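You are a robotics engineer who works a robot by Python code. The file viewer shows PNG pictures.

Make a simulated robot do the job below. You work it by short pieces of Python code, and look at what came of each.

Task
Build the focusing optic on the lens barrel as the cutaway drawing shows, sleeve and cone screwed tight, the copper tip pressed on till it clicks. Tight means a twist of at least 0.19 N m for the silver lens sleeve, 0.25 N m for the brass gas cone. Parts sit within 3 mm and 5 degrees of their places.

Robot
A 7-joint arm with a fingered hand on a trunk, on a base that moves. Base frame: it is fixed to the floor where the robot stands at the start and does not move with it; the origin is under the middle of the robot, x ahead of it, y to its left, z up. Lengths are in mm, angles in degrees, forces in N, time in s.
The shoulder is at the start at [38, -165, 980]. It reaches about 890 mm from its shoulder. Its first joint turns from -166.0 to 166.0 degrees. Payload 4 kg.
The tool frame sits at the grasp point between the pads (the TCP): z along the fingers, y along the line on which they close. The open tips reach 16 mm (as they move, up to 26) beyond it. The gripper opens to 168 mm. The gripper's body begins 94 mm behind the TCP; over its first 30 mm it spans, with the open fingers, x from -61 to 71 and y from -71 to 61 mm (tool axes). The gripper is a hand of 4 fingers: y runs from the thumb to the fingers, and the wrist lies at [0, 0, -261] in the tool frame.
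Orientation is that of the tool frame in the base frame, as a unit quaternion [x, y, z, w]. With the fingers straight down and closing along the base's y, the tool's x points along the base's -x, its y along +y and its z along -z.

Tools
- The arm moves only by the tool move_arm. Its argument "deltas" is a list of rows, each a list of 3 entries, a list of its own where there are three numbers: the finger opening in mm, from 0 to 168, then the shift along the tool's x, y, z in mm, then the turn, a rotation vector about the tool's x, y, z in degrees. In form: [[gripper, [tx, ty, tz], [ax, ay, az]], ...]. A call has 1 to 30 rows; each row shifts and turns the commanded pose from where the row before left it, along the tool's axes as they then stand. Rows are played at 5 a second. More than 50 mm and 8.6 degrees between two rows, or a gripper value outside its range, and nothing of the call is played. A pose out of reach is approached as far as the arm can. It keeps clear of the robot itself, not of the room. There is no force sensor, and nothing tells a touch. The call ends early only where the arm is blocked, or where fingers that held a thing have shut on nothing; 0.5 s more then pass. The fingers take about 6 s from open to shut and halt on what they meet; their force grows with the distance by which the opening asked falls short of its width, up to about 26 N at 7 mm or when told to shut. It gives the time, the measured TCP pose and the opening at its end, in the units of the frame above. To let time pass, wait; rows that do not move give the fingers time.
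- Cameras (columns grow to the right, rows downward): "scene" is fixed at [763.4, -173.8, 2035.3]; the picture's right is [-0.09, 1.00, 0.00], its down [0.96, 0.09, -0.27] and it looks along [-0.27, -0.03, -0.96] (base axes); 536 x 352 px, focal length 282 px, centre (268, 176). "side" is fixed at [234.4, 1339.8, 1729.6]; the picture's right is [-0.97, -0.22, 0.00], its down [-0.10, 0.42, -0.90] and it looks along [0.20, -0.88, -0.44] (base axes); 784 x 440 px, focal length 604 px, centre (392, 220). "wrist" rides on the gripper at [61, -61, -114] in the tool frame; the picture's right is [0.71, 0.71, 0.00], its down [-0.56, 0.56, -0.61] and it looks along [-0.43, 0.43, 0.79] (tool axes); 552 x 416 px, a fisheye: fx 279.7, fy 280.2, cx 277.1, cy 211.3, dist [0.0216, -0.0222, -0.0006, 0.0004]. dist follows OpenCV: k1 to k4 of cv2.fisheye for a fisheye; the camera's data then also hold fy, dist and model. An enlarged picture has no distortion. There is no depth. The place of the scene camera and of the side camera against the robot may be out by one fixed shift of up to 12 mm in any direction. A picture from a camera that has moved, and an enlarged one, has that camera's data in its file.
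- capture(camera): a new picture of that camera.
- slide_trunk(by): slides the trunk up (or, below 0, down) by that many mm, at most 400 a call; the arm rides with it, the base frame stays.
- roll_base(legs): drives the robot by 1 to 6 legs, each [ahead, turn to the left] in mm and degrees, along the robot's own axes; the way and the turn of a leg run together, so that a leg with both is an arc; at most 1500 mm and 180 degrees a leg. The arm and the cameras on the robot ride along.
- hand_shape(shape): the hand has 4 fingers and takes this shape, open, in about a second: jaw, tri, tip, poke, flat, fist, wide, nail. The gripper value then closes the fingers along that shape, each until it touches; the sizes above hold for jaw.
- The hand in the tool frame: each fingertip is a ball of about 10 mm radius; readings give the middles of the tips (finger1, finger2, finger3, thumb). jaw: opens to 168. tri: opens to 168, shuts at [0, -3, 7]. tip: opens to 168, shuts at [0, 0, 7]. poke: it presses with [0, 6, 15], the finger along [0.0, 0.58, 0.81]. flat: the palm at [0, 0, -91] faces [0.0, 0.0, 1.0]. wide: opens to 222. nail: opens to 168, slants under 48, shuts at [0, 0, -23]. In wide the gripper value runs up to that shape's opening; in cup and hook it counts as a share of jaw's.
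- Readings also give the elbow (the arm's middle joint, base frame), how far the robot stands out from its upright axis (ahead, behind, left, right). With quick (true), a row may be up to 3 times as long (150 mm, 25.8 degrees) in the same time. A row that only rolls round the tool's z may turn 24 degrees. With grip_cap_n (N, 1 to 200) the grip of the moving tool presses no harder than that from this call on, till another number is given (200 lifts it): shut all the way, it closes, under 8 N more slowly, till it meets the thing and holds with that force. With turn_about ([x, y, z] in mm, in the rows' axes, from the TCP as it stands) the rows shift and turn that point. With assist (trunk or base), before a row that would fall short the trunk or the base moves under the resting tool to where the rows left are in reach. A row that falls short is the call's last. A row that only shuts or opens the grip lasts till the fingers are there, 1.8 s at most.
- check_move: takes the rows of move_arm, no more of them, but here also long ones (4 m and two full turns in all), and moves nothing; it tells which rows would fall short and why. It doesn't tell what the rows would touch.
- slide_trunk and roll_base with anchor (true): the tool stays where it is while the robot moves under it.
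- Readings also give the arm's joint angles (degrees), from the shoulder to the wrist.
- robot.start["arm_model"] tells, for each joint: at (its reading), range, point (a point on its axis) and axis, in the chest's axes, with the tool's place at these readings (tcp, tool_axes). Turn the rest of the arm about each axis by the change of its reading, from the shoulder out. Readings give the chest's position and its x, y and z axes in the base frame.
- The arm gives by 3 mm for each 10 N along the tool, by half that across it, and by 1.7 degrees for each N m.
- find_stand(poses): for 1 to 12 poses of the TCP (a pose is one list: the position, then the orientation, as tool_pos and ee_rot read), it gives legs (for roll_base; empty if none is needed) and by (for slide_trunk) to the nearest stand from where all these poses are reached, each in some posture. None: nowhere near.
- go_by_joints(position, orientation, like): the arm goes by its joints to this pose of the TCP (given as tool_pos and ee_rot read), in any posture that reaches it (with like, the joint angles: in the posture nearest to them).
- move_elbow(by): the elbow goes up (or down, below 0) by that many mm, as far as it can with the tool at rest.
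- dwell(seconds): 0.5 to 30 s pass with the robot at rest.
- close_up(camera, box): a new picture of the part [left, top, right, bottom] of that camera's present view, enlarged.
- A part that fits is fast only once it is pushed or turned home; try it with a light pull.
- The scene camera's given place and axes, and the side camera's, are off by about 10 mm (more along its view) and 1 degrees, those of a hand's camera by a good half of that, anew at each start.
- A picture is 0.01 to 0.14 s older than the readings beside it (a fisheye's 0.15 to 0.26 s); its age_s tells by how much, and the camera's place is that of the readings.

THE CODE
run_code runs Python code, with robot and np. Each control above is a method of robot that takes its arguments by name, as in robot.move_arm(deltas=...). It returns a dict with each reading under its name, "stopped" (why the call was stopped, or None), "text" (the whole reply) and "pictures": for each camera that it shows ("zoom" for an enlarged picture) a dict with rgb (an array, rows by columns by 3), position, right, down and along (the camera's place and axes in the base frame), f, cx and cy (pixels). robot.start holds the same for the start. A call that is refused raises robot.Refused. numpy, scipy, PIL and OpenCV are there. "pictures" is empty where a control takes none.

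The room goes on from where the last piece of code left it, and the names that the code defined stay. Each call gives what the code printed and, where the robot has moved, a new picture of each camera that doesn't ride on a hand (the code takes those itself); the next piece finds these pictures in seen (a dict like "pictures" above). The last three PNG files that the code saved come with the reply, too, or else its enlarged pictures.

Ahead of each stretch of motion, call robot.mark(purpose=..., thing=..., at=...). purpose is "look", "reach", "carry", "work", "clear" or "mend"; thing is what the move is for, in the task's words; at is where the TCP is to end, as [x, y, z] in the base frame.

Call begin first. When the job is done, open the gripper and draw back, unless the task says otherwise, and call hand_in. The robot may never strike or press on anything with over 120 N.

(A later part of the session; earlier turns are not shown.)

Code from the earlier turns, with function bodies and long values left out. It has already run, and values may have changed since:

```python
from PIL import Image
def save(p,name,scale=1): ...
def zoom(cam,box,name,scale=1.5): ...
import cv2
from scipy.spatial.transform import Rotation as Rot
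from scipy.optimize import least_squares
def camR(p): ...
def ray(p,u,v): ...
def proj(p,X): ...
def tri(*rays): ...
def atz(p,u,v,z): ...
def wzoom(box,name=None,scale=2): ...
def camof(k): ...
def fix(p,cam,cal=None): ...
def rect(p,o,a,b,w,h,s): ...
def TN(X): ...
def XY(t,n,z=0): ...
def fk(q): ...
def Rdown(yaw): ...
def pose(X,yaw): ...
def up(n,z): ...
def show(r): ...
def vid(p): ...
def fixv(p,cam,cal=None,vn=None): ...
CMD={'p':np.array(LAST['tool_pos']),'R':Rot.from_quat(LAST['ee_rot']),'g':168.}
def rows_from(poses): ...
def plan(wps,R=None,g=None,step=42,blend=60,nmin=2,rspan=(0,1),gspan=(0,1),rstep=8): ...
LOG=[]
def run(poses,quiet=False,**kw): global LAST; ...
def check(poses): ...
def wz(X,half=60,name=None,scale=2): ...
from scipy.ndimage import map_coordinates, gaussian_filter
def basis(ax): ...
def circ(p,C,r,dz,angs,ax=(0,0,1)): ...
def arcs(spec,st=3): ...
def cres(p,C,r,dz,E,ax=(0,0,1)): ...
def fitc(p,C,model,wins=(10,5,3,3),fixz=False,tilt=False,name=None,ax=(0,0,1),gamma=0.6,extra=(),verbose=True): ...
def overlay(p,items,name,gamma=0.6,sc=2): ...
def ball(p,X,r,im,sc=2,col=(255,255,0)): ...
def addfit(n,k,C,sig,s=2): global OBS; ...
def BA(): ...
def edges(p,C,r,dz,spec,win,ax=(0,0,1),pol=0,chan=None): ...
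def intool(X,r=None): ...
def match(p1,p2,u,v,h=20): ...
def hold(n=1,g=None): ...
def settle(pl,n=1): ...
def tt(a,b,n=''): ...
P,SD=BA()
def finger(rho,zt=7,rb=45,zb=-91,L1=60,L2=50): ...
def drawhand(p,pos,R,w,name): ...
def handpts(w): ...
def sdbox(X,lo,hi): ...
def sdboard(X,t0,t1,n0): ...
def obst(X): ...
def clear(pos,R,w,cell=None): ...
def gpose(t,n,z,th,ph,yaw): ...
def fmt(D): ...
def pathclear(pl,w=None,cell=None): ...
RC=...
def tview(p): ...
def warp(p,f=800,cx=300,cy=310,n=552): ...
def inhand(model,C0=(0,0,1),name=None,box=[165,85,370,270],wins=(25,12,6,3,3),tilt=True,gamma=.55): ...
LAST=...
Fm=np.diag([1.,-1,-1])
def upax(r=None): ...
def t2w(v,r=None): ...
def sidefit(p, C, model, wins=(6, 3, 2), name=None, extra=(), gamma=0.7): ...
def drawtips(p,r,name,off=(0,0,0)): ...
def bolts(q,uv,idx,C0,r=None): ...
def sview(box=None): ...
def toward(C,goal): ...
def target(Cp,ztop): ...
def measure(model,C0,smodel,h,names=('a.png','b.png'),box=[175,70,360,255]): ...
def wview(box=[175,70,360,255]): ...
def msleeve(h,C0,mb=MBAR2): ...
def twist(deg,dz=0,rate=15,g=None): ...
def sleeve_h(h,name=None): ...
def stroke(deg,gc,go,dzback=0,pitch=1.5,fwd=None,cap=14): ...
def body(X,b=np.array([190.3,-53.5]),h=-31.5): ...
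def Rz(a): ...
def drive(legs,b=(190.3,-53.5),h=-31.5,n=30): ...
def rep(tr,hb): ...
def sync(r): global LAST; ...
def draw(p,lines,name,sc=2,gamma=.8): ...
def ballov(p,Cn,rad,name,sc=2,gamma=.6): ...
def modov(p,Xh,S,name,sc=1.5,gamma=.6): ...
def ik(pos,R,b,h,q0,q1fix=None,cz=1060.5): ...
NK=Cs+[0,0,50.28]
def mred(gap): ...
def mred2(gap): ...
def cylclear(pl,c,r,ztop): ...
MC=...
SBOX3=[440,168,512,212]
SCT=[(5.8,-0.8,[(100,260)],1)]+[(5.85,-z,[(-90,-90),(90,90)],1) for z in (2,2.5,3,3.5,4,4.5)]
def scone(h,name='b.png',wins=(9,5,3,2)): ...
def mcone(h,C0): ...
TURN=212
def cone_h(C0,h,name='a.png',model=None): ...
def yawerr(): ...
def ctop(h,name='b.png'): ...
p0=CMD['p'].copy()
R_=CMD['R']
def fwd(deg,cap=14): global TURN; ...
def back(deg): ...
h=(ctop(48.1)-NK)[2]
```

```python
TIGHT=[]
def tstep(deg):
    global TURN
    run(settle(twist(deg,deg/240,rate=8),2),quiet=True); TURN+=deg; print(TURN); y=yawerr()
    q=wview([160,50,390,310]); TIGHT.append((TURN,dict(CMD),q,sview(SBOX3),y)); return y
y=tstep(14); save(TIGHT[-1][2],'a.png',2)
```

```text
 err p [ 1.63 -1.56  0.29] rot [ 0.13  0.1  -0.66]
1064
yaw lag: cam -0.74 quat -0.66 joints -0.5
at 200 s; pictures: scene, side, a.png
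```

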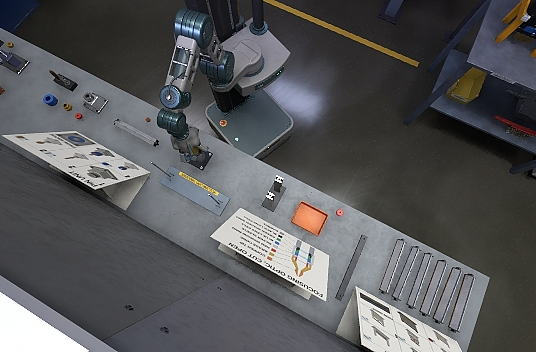

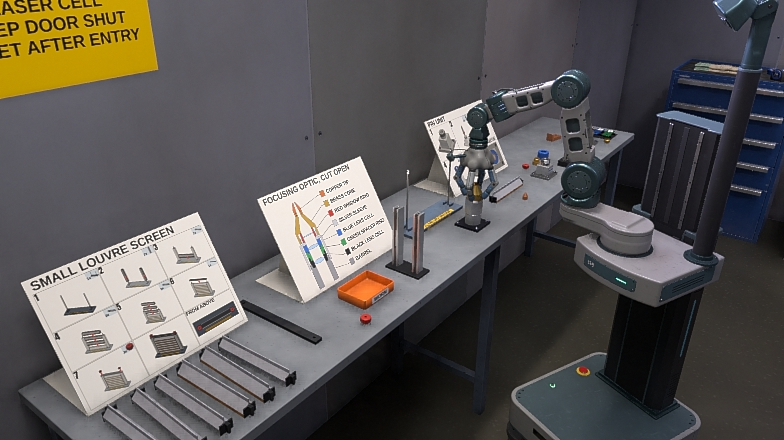

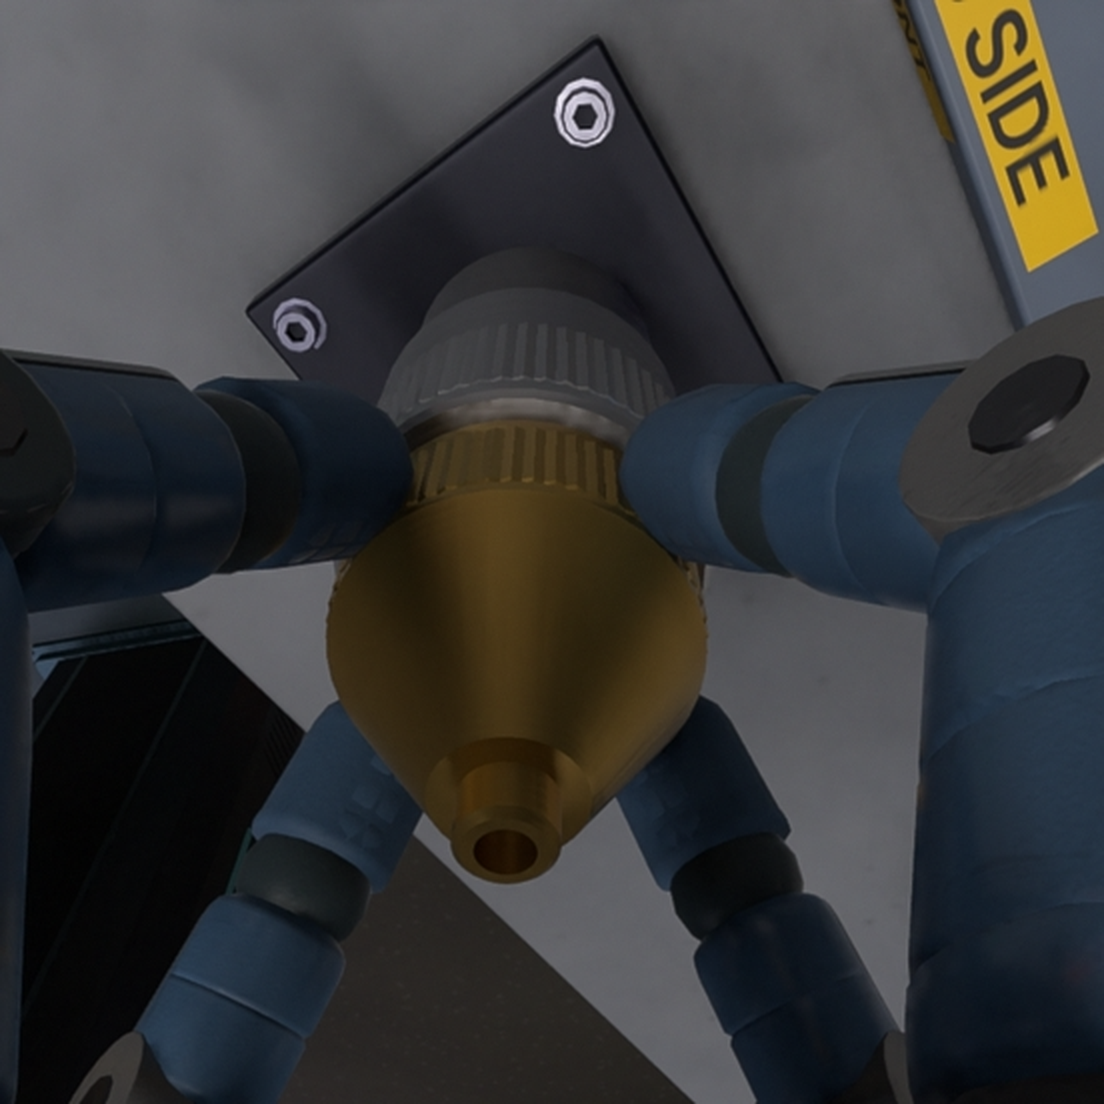

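```python
def plateyaw(q,cmd,show_=None):
    # plate outline in the flipped tool frame; fits x,y and turn about the vertical
    Ri=cmd['R'].inv(); zc=818+0.0-cmd['p'][2]
    im=gaussian_filter(q['rgb'].astype(float).mean(2),1.0); x=np.array([1,.5,0,46.]); cam=q['position']
    def pts(x):
        out=[]
        for k in range(4):
            Rk=Rot.from_euler('z',90*k+x[2],degrees=True); n=Fm@Ri.apply(Rk.apply(XY(1,0,0))); t=Fm@Ri.apply(Rk.apply(XY(0,1,0)))
            c=np.r_[x[:2],zc]+n*x[3]; c[2]+= 0 if (cam-c)@n>0 else 9.5
            out+=[(c+t*u,n) for u in np.arange(-40,41,2.)]
        return out
    for win in (14,6,3):
        E=[]
        for i,(X,n) in enumerate(pts(x)):
            a=proj(q,X)[0]; d=proj(q,X+n)[0]-a; d/=np.linalg.norm(d)
            if a[1]>180 or a.min()<win+3: continue
            s=np.arange(-win,win+.01,.2); pr=map_coordinates(im,[a[1]+s*d[1]-.5,a[0]+s*d[0]-.5],order=3); g=np.gradient(pr); j=np.argmax(g)
            if 0<j<len(s)-1 and g[j]>1: E.append((i,*(a+s[j]*d)))
        def f(x):
            PP=pts(x); return np.array([(atz(q,u,v,PP[int(i)][0][2])-PP[int(i)][0])@PP[int(i)][1] for i,u,v in E]+[(x[0]-1)*.05,(x[1]-.5)*.05])
        s_=least_squares(f,x,loss='cauchy',f_scale=.1*win); x=s_.x
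    return (-x[2]).round(2),x[[0,1,3]].round(1),len(E),np.median(np.abs(s_.fun)).round(2)
print(plateyaw(TIGHT[-1][2],TIGHT[-1][1]))
y=tstep(13); print(plateyaw(TIGHT[-1][2],TIGHT[-1][1])); save(TIGHT[-1][2],'a.png',2); ctop(48);
```

```text
(np.float64(-0.7), array([ 0.9,  0.8, 44.8]), 81, np.float64(0.0))
 err p [ 1.53 -1.46  0.34] rot [-0.06  0.25 -0.53]
1077
yaw lag: cam -0.45 quat -0.53 joints -0.1
(np.float64(-0.46), array([ 0.3,  1.1, 45.2]), 82, np.float64(0.01))
side fit [ 385.34 -519.49  973.89] 0.31
  cone top [ 0.05  0.   48.  ]
at 202 s; pictures: scene, side, a.png, b.png
```

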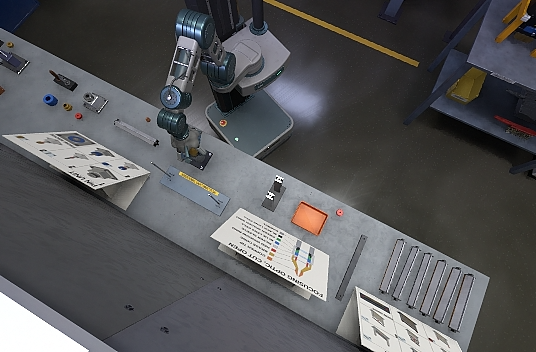

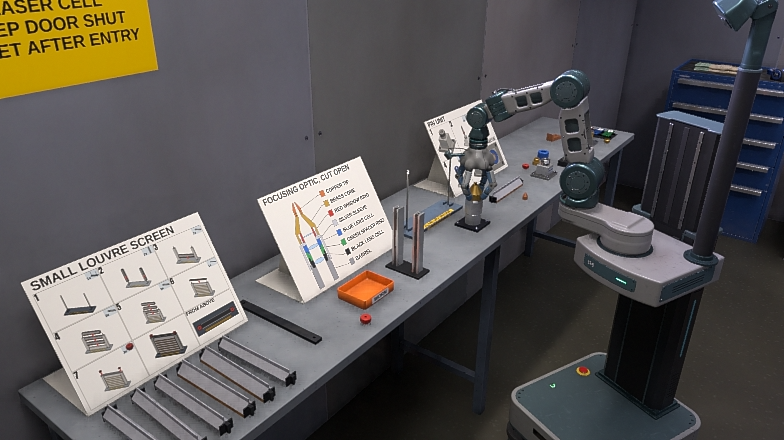

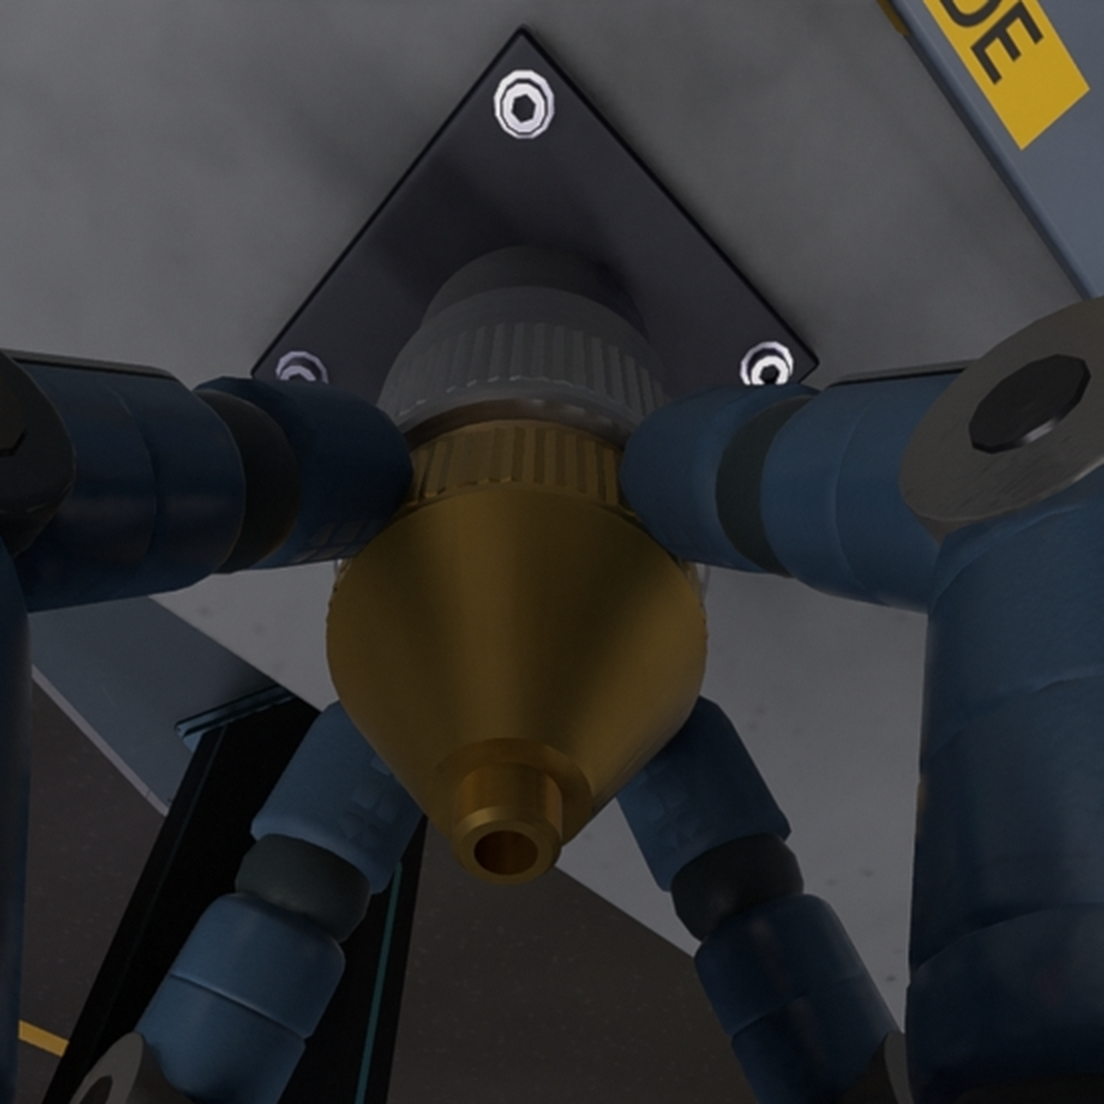

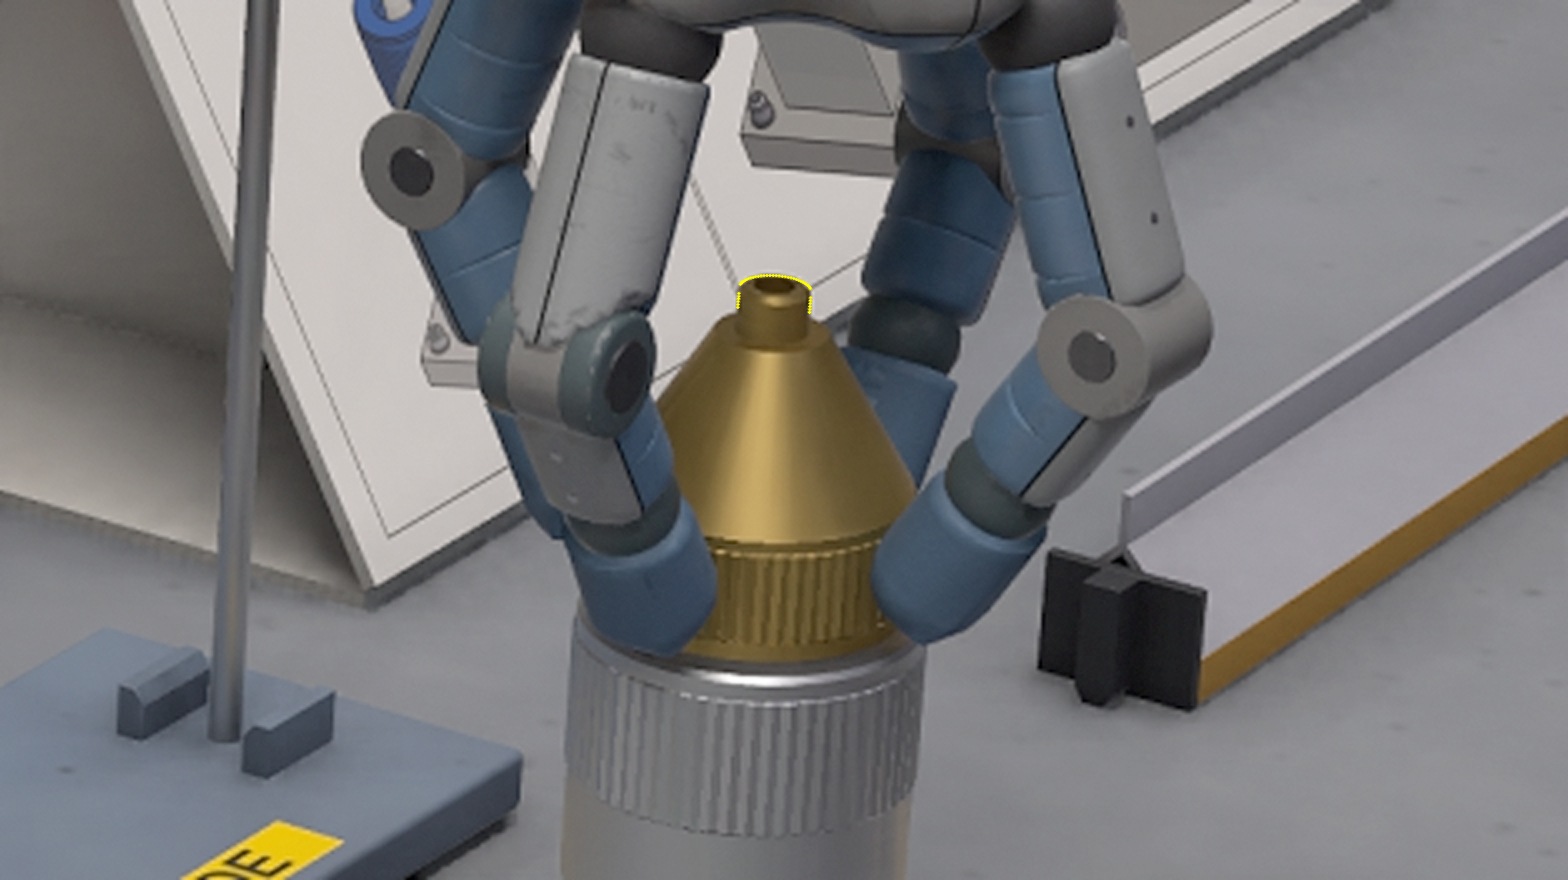

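```python
y=tstep(12); print(plateyaw(TIGHT[-1][2],TIGHT[-1][1]),LAST['joint angles'],LAST['fingertips']); ctop(48)
def strip(name='a.png'):
    ims=[cv2.resize((255*(t[2]['rgb'][190:260,180:340]/255.)**.6).astype(np.uint8),None,fx=5,fy=3,interpolation=cv2.INTER_CUBIC) for t in TIGHT]
    Image.fromarray(np.vstack(ims)).save(name)
strip()
```

```text
err p [ 1.33 -1.36  0.29] rot [ 0.07  0.22 -0.22]
1089
yaw lag: cam -0.36 quat -0.22 joints -0.1
(np.float64(-0.23), array([ 0.,  1., 45.]), 79, np.float64(0.0)) [75.5, -15.2, 7.0, 114.0, -0.1, 59.1, 110.6] [[32.0, 0.1, 6.2], [-0.2, 32.6, 6.3], [-32.5, -0.4, 5.7], [-0.7, -32.6, 5.6]]
side fit [ 385.34 -519.49  973.87] 0.25
  cone top [ 0.06  0.   47.97]
at 203 s; pictures: scene, side, b.png, a.png
```

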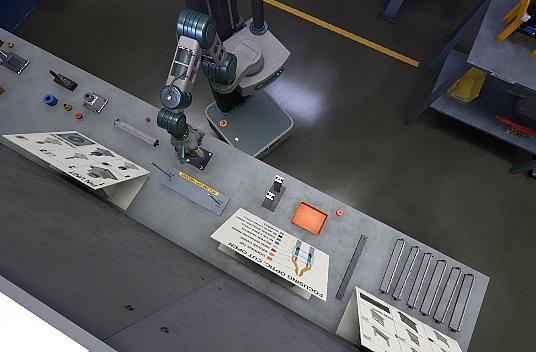

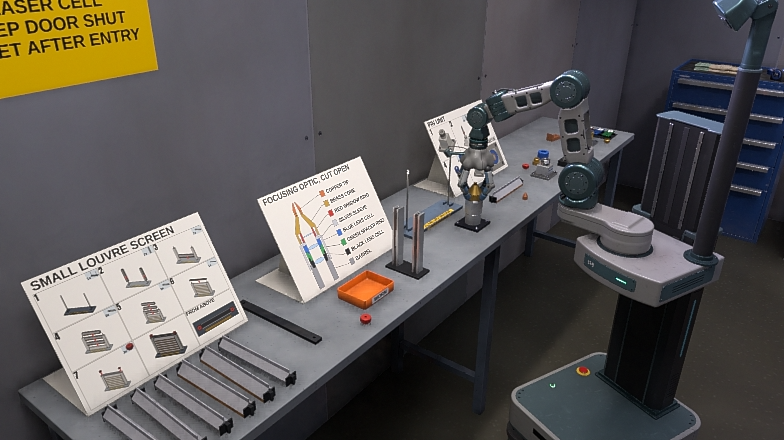

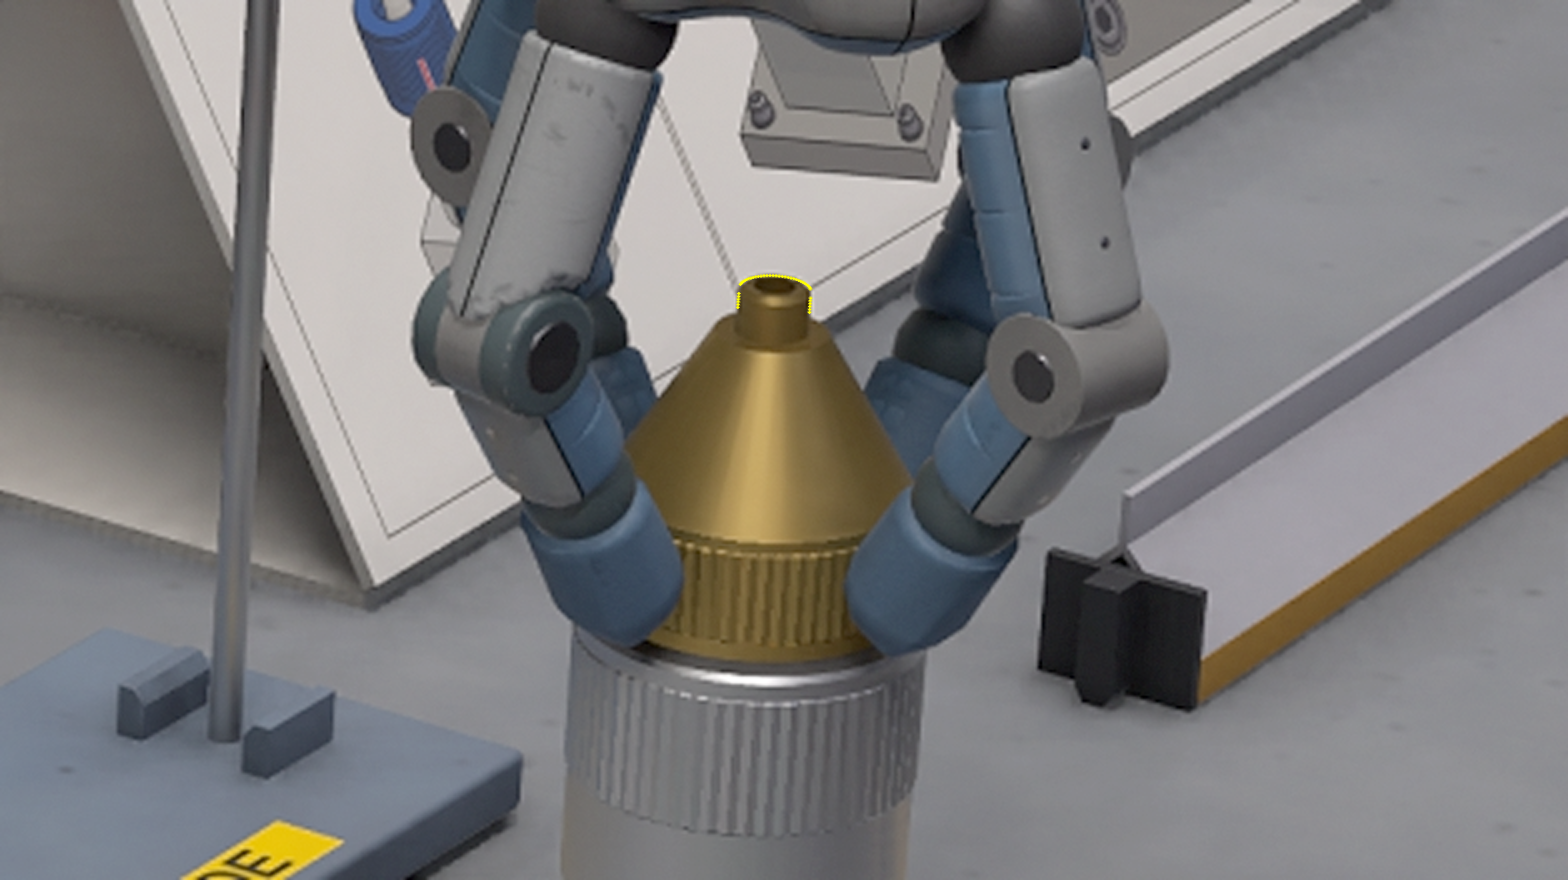

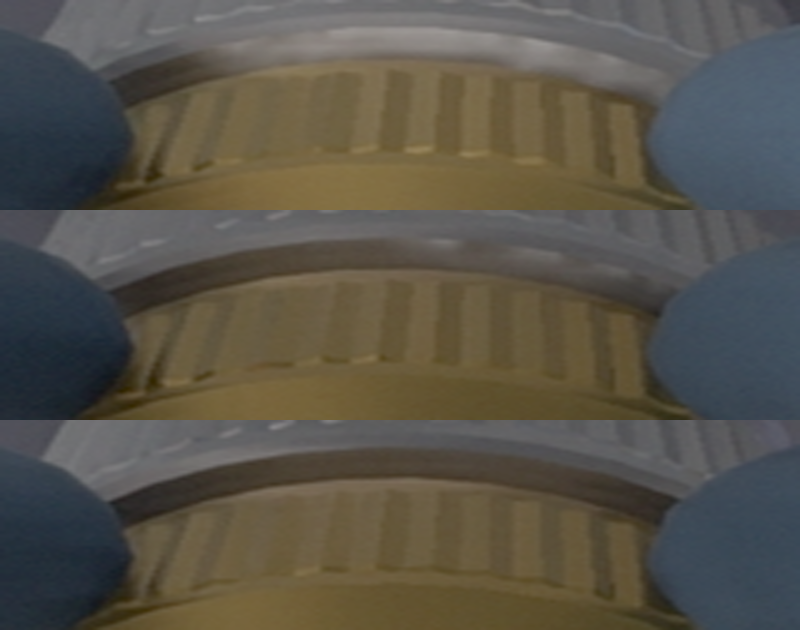

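```python
y=tstep(12); print(plateyaw(TIGHT[-1][2],TIGHT[-1][1]),LAST['joint angles'],LAST['fingertips']); ctop(48); strip()
```

```text
err p [ 1.23 -1.26  0.24] rot [ 0.15  0.06 -0.01]
1101
yaw lag: cam 0.03 quat -0.01 joints 0.2
(np.float64(0.11), array([ 0.2,  0.7, 45. ]), 74, np.float64(0.01)) [73.5, -12.2, 6.9, 114.1, -0.2, 59.2, 121.3] [[32.0, 0.1, 6.2], [-0.2, 32.6, 6.3], [-32.5, -0.4, 5.7], [-0.7, -32.6, 5.6]]
side fit [ 385.48 -519.47  973.8 ] 0.26
  cone top [ 0.19  0.02 47.9 ]
at 204 s; pictures: scene, side, b.png, a.png
```

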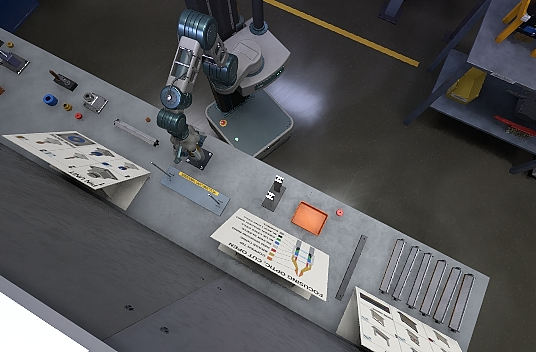

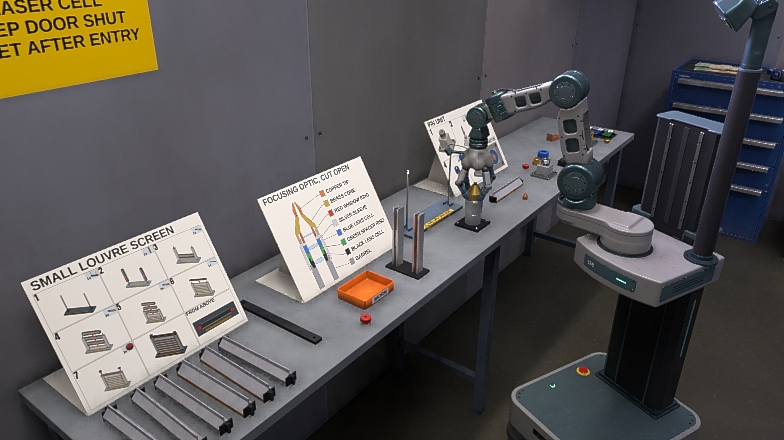

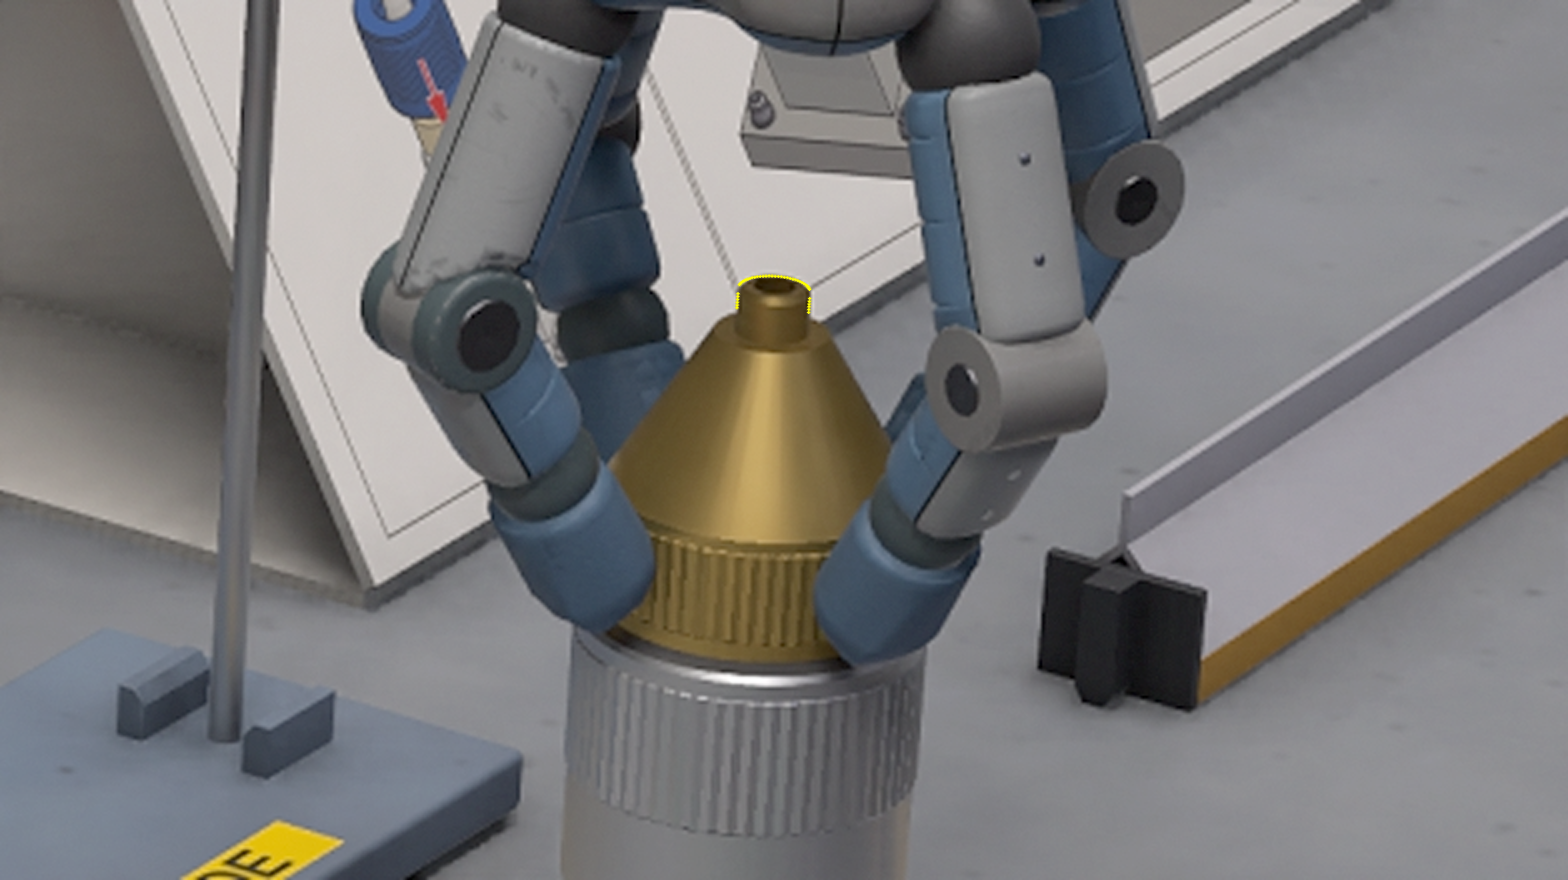

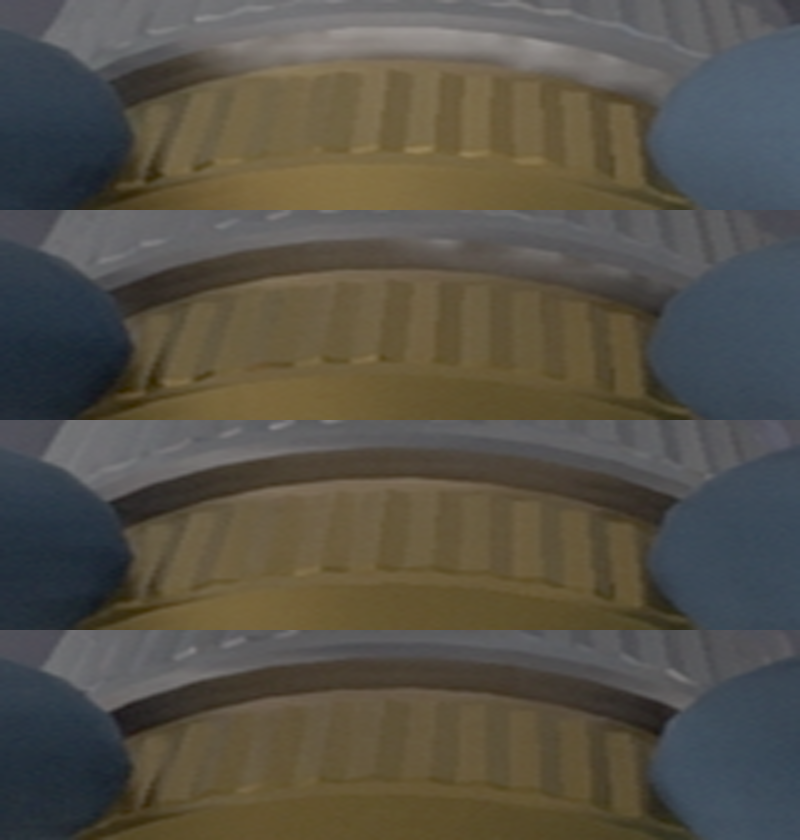

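```python
y=tstep(12); print(plateyaw(TIGHT[-1][2],TIGHT[-1][1]),LAST['joint angles'],LAST['fingertips']); ctop(48); strip()
```

```text
err p [ 1.83 -1.96  1.59] rot [-0.14  0.21  0.14]
1113
yaw lag: cam 0.32 quat 0.14 joints 0.7
(np.float64(-0.81), array([ 0.5,  0.9, 45. ]), 76, np.float64(0.18)) [71.4, -9.3, 6.4, 114.7, 0.3, 59.0, 132.0] [[32.0, 0.1, 6.2], [-0.2, 32.6, 6.3], [-32.5, -0.4, 5.7], [-0.7, -32.6, 5.6]]
side fit [ 385.35 -519.48  973.76] 0.21
  cone top [ 0.07  0.01 47.86]
at 206 s; pictures: scene, side, b.png, a.png
```

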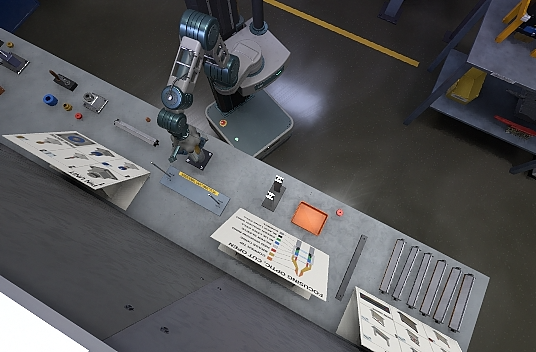

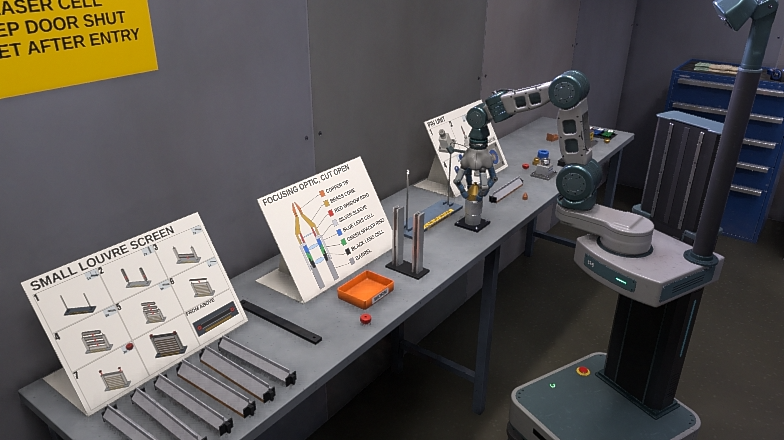

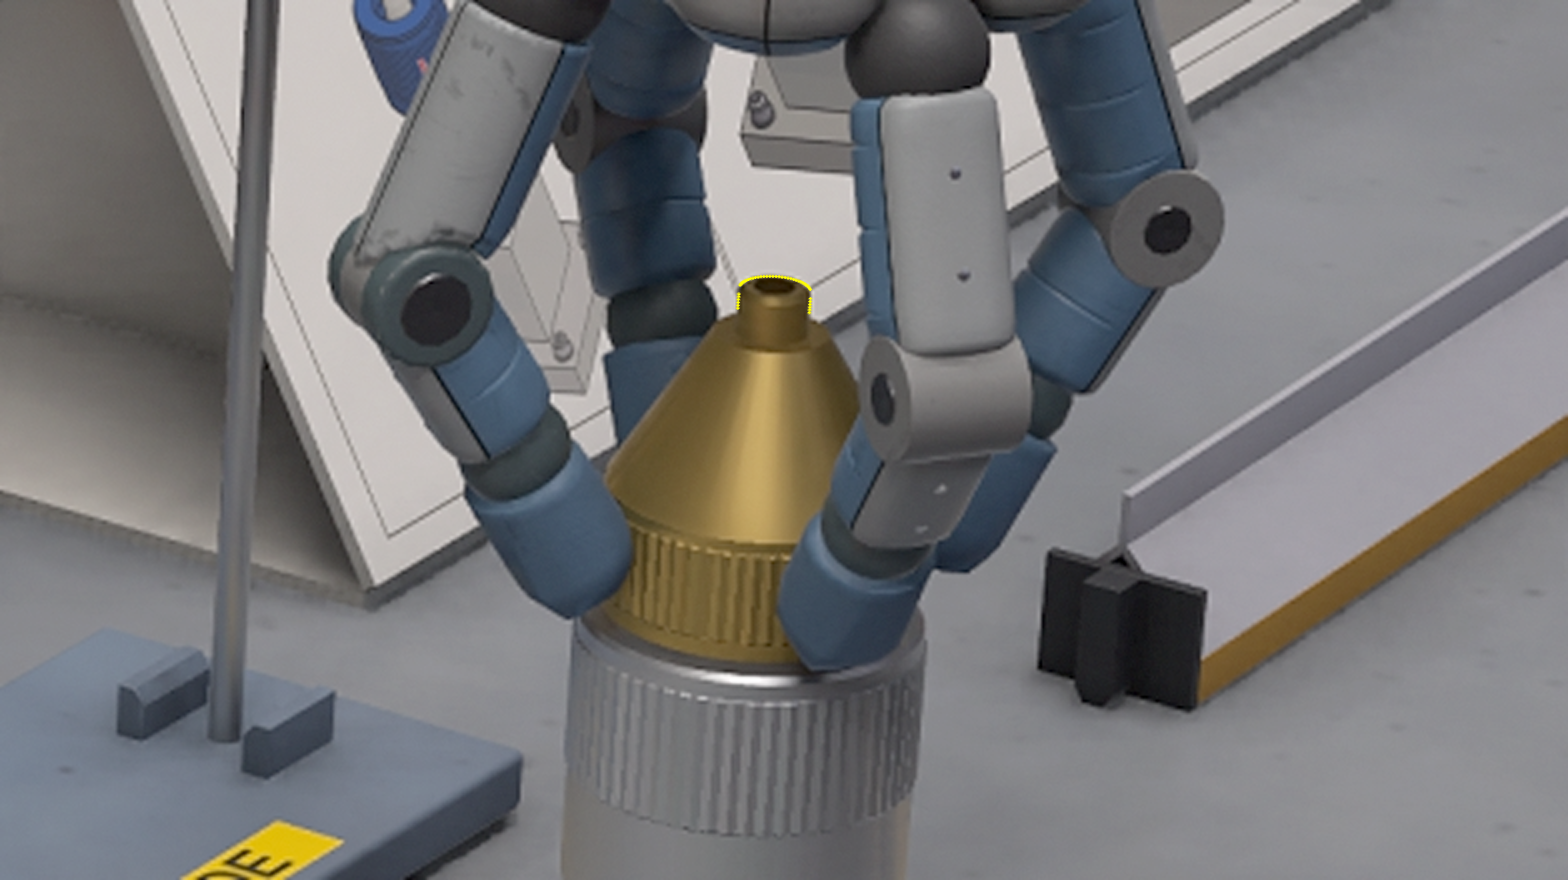

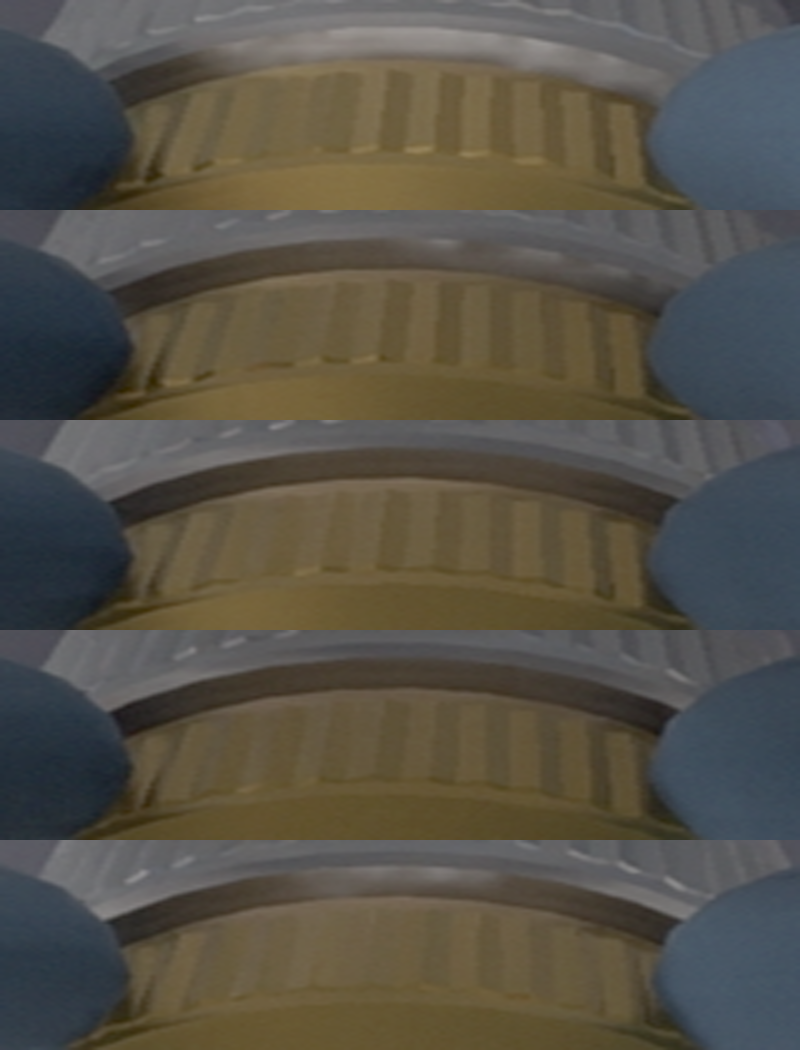

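```python
def knurl(p,C,r,dzs,angs,ax=(0,0,1)):
    im=gaussian_filter(p['rgb'].astype(float).mean(2),.6); pr=0
    for dz in dzs:
        uv=proj(p,circ(p,C,r,dz,angs,ax)); pr=pr+map_coordinates(im,[uv[:,1]-.5,uv[:,0]-.5],order=1)
    pr=np.log(pr); return pr-gaussian_filter(pr,30)
an=np.arange(-40,40,.1)
K=[knurl(t[3],NK,28.8,np.arange(-30,-18),an) for t in TIGHT]
for k in K: print('sleeve shift',(np.argmax([np.dot(K[0][100:-100],np.roll(k,-s)[100:-100]) for s in range(-28,29)])-28)*.1)
def plateyaw(q,cmd,name=None):
    Ri=cmd['R'].inv(); zc=818+0.0-cmd['p'][2]
    im=gaussian_filter(q['rgb'].astype(float).mean(2),1.0); x=np.array([.5,.8,0,45.]); cam=q['position']; res=[]
    for k in range(4):
        Rk=Rot.from_euler('z',90*k,degrees=True); n=Fm@Ri.apply(Rk.apply(XY(1,0,0))); t=Fm@Ri.apply(Rk.apply(XY(0,1,0)))
        c=np.r_[x[:2],zc]+n*x[3]; c[2]+= 0 if (cam-c)@n>0 else 9.5; E=[]
        for u in np.arange(-41,42,1.):
            X=c+t*u; a=proj(q,X)[0]; d=proj(q,X+n)[0]-a; d/=np.linalg.norm(d)
            if a[1]>180 or a.min()<10: continue
            s=np.arange(-6,6.01,.05); pr=map_coordinates(im,[a[1]+s*d[1]-.5,a[0]+s*d[0]-.5],order=3); g=np.gradient(pr); j=np.argmax(g)
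            if 0<j<len(s)-1: Y=atz(q,*(a+s[j]*d),c[2])-c; E.append((Y@t,Y@n))
        if len(E)>25:
            E=np.array(E); s_=least_squares(lambda y:E[:,1]-y[0]-y[1]*E[:,0],[0,0],loss='cauchy',f_scale=.1); res.append((k,len(E),round(np.degrees(s_.x[1])*np.sign(np.cross(n,t)[2]),2),round(s_.x[0],2)))
    return res
for t in TIGHT: print(t[0],round(t[4],2),plateyaw(t[2],t[1]))
```

```text
sleeve shift 0.0
sleeve shift 0.0
sleeve shift 0.0
sleeve shift 0.0
sleeve shift -0.1
1064 -0.74 [(0, 83, np.float64(-0.71), np.float64(-0.06)), (3, 71, np.float64(-0.69), np.float64(0.28))]
1077 -0.45 [(0, 83, np.float64(-0.41), np.float64(0.53)), (3, 83, np.float64(-0.49), np.float64(0.03))]
1089 -0.36 [(0, 66, np.float64(-0.22), np.float64(0.26)), (3, 83, np.float64(-0.23), np.float64(-0.4))]
1101 0.03 [(0, 55, np.float64(0.1), np.float64(0.08)), (3, 83, np.float64(0.13), np.float64(-0.3))]
1113 0.32 [(0, 45, np.float64(0.3), np.float64(0.55)), (2, 32, np.float64(0.3), np.float64(-0.56)), (3, 83, np.float64(-1.02), np.float64(0.1))]
at 206 s; pictures: none, as the robot has not moved
```

```python
y=tstep(12); print(plateyaw(TIGHT[-1][2],TIGHT[-1][1]),LAST['joint angles'],LAST['fingertips']); ctop(48); strip()
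k=knurl(TIGHT[-1][3],NK,28.8,np.arange(-30,-18),an); print('sleeve shift',(np.argmax([np.dot(K[0][100:-100],np.roll(k,-s)[100:-100]) for s in range(-28,29)])-28)*.1)
```

```text
err p [ 1.63 -1.76  1.64] rot [ 0.28 -0.2   0.63]
1125
yaw lag: cam 0.72 quat 0.63 joints 0.6
[(0, 36, np.float64(0.84), np.float64(-0.52)), (2, 41, np.float64(0.8), np.float64(0.47)), (3, 83, np.float64(-0.45), np.float64(0.0))] [69.5, -6.1, 6.1, 115.1, -0.5, 58.7, 142.8] [[33.6, 0.3, 5.9], [0.1, 31.7, 6.1], [-32.5, -0.4, 5.7], [-0.7, -32.6, 5.6]]
side fit [ 384.11 -519.59  973.4 ] 0.54
  cone top [-1.18 -0.1  47.5 ]
sleeve shift -0.1
at 207 s; pictures: scene, side, b.png, a.png
```

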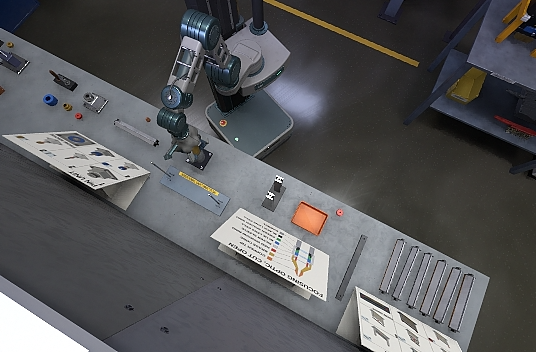

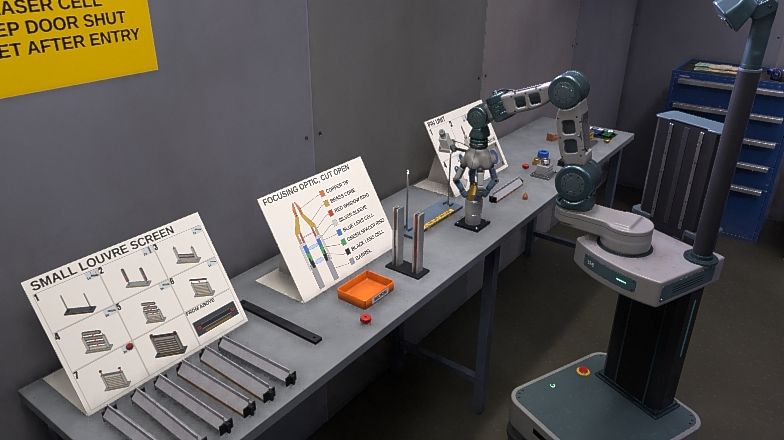

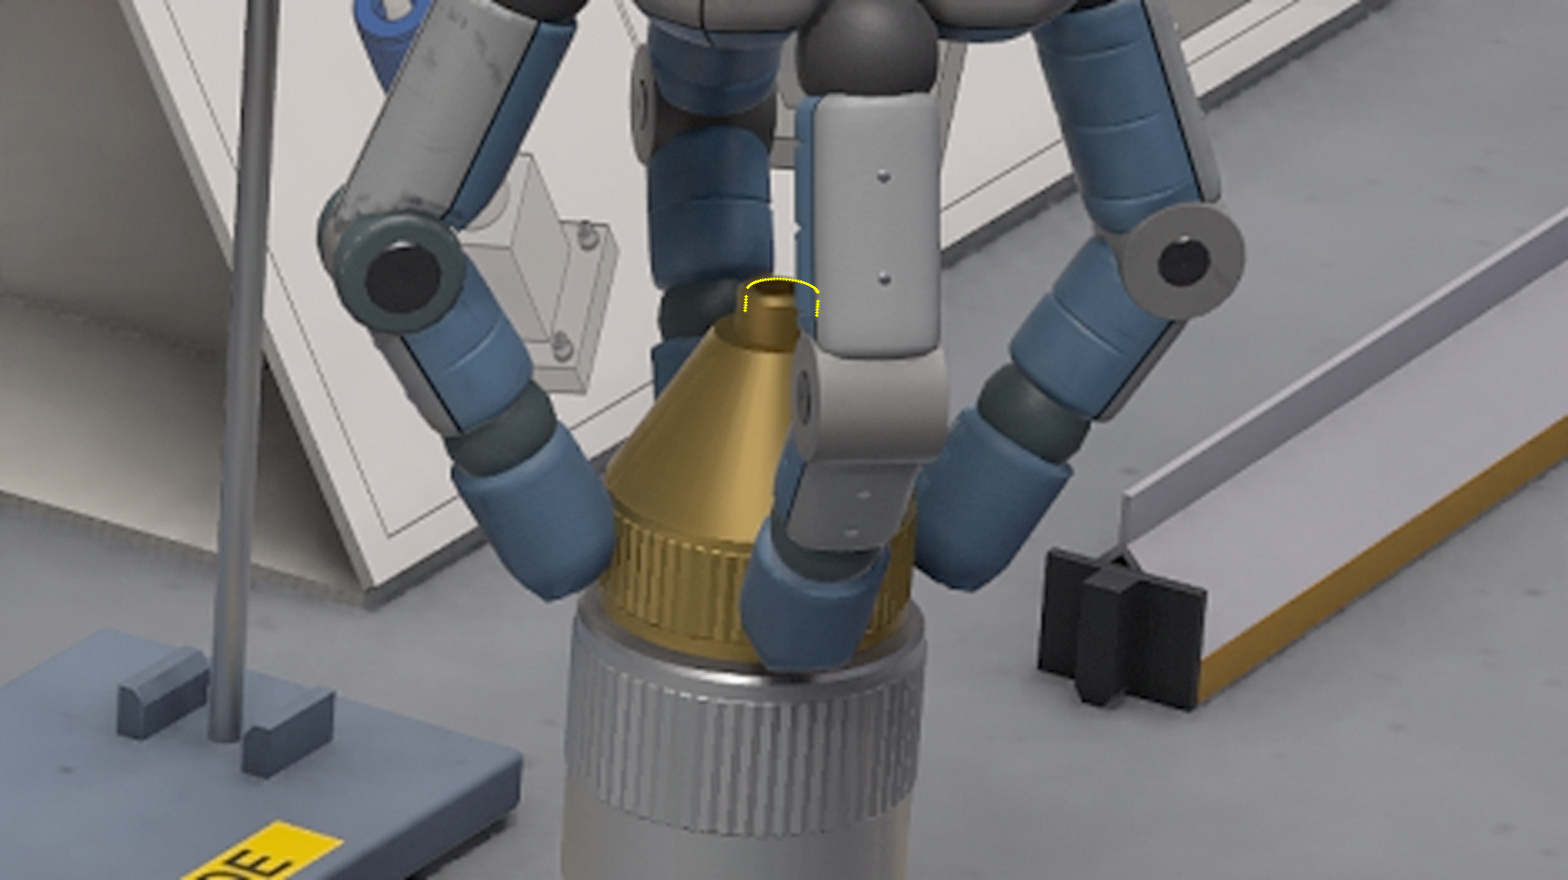

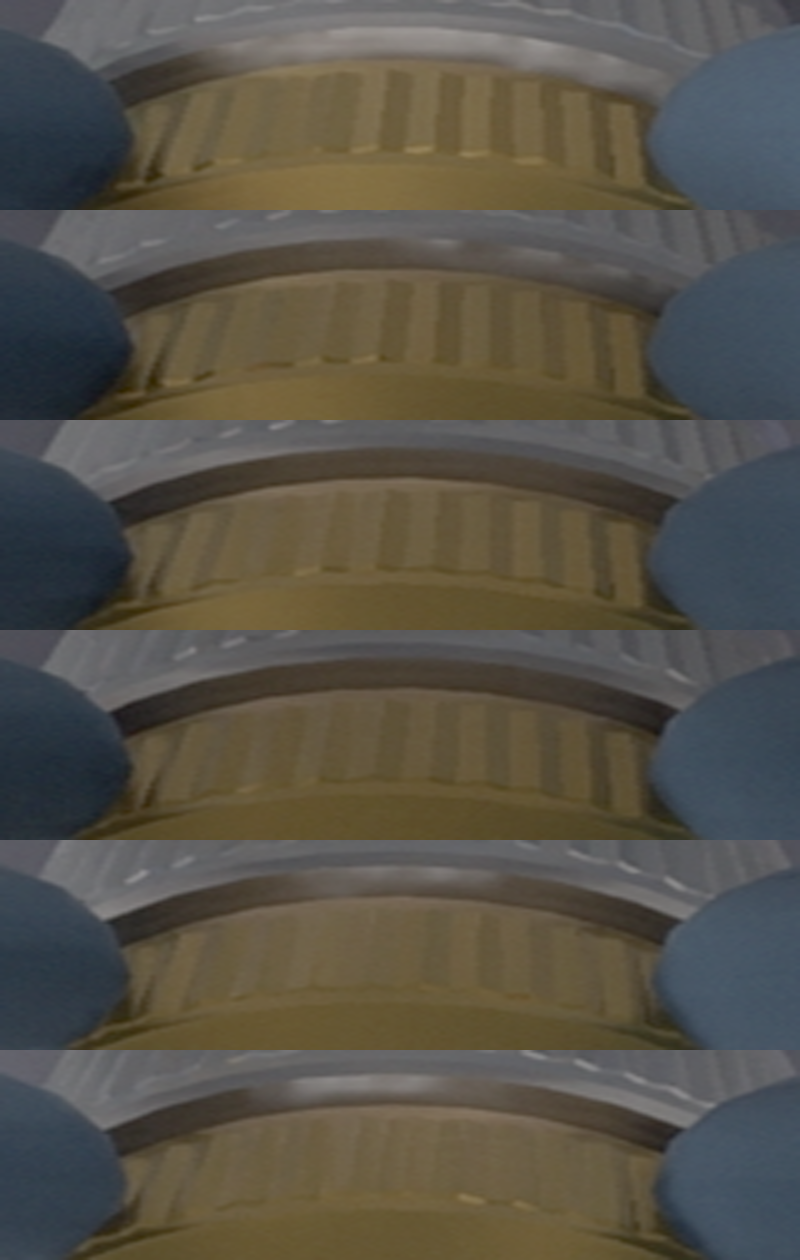

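```python
robot.mark(purpose='clear',thing='brass gas cone',at=(CMD['p']+[1.3,-1.6,1]).tolist())
p0=CMD['p'].copy(); run([(p0+[0,0,.7],CMD['R'],50),(p0+[0,0,1.0],CMD['R'],62)],grip_cap_n=200)
yawerr(); q=wview([160,50,390,310]); print(plateyaw(q,CMD))
C=cone_h([.9,-1,-36],48,model=MC); CONETOP=toward(C,[0,0,0]); print(CONETOP,CMD['p'])
s=sview([505,183,545,207]); save(s,'b.png',1.5)
sc=fix(robot.capture(camera='scene')['pictures']['scene'],'scene'); u,v=proj(sc,P['tip'])[0]
zs=zoom('scene',[int(u-50),int(v-25),int(u+40),int(v+40)],'c.png',2)
```

```text
stopped None t 208.5 pos [387.5, -518.6, 938.5] rot [0.807, -0.591, 0.001, -0.003] w 63.2
 q [69.4, -5.9, 6.0, 114.9, -0.5, 58.8, 143.4] tips [[39.9, 0.4, 6.1], [-0.3, 39.8, 5.8], [-39.7, 0.0, 6.4], [-0.4, -41.0, 5.6]] base [-119.4, -384.0, 44.4] chest [-118.1, -383.0, 1059.3]
 err p [ 2.13 -1.26 -0.16] rot [ 0.21 -0.3  -0.03]
yaw lag: cam 0.03 quat -0.03 joints -0.1
[(0, 36, np.float64(0.18), np.float64(-1.15)), (2, 42, np.float64(0.13), np.float64(1.08)), (3, 83, np.float64(0.19), np.float64(-0.53))]
fit [ 0.6   0.43 35.32] tilt [-0.29  0.2 ] [(120, -0.02, 0.02), (41, -0.01, 0.08), (62, 0.02, 0.03), (36, -0.01, 0.05), (34, 0.0, 0.1)]
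part [  0.6   -0.43 -35.32] bottom [ 0.89 -0.24 20.67] tilt [-0.2   0.13] wrist: top over neck 47.88
[ 385.96 -517.79  973.98] [ 385.37 -517.34  938.66]
at 208 s; pictures: scene, side, a.png, b.png, c.png
```

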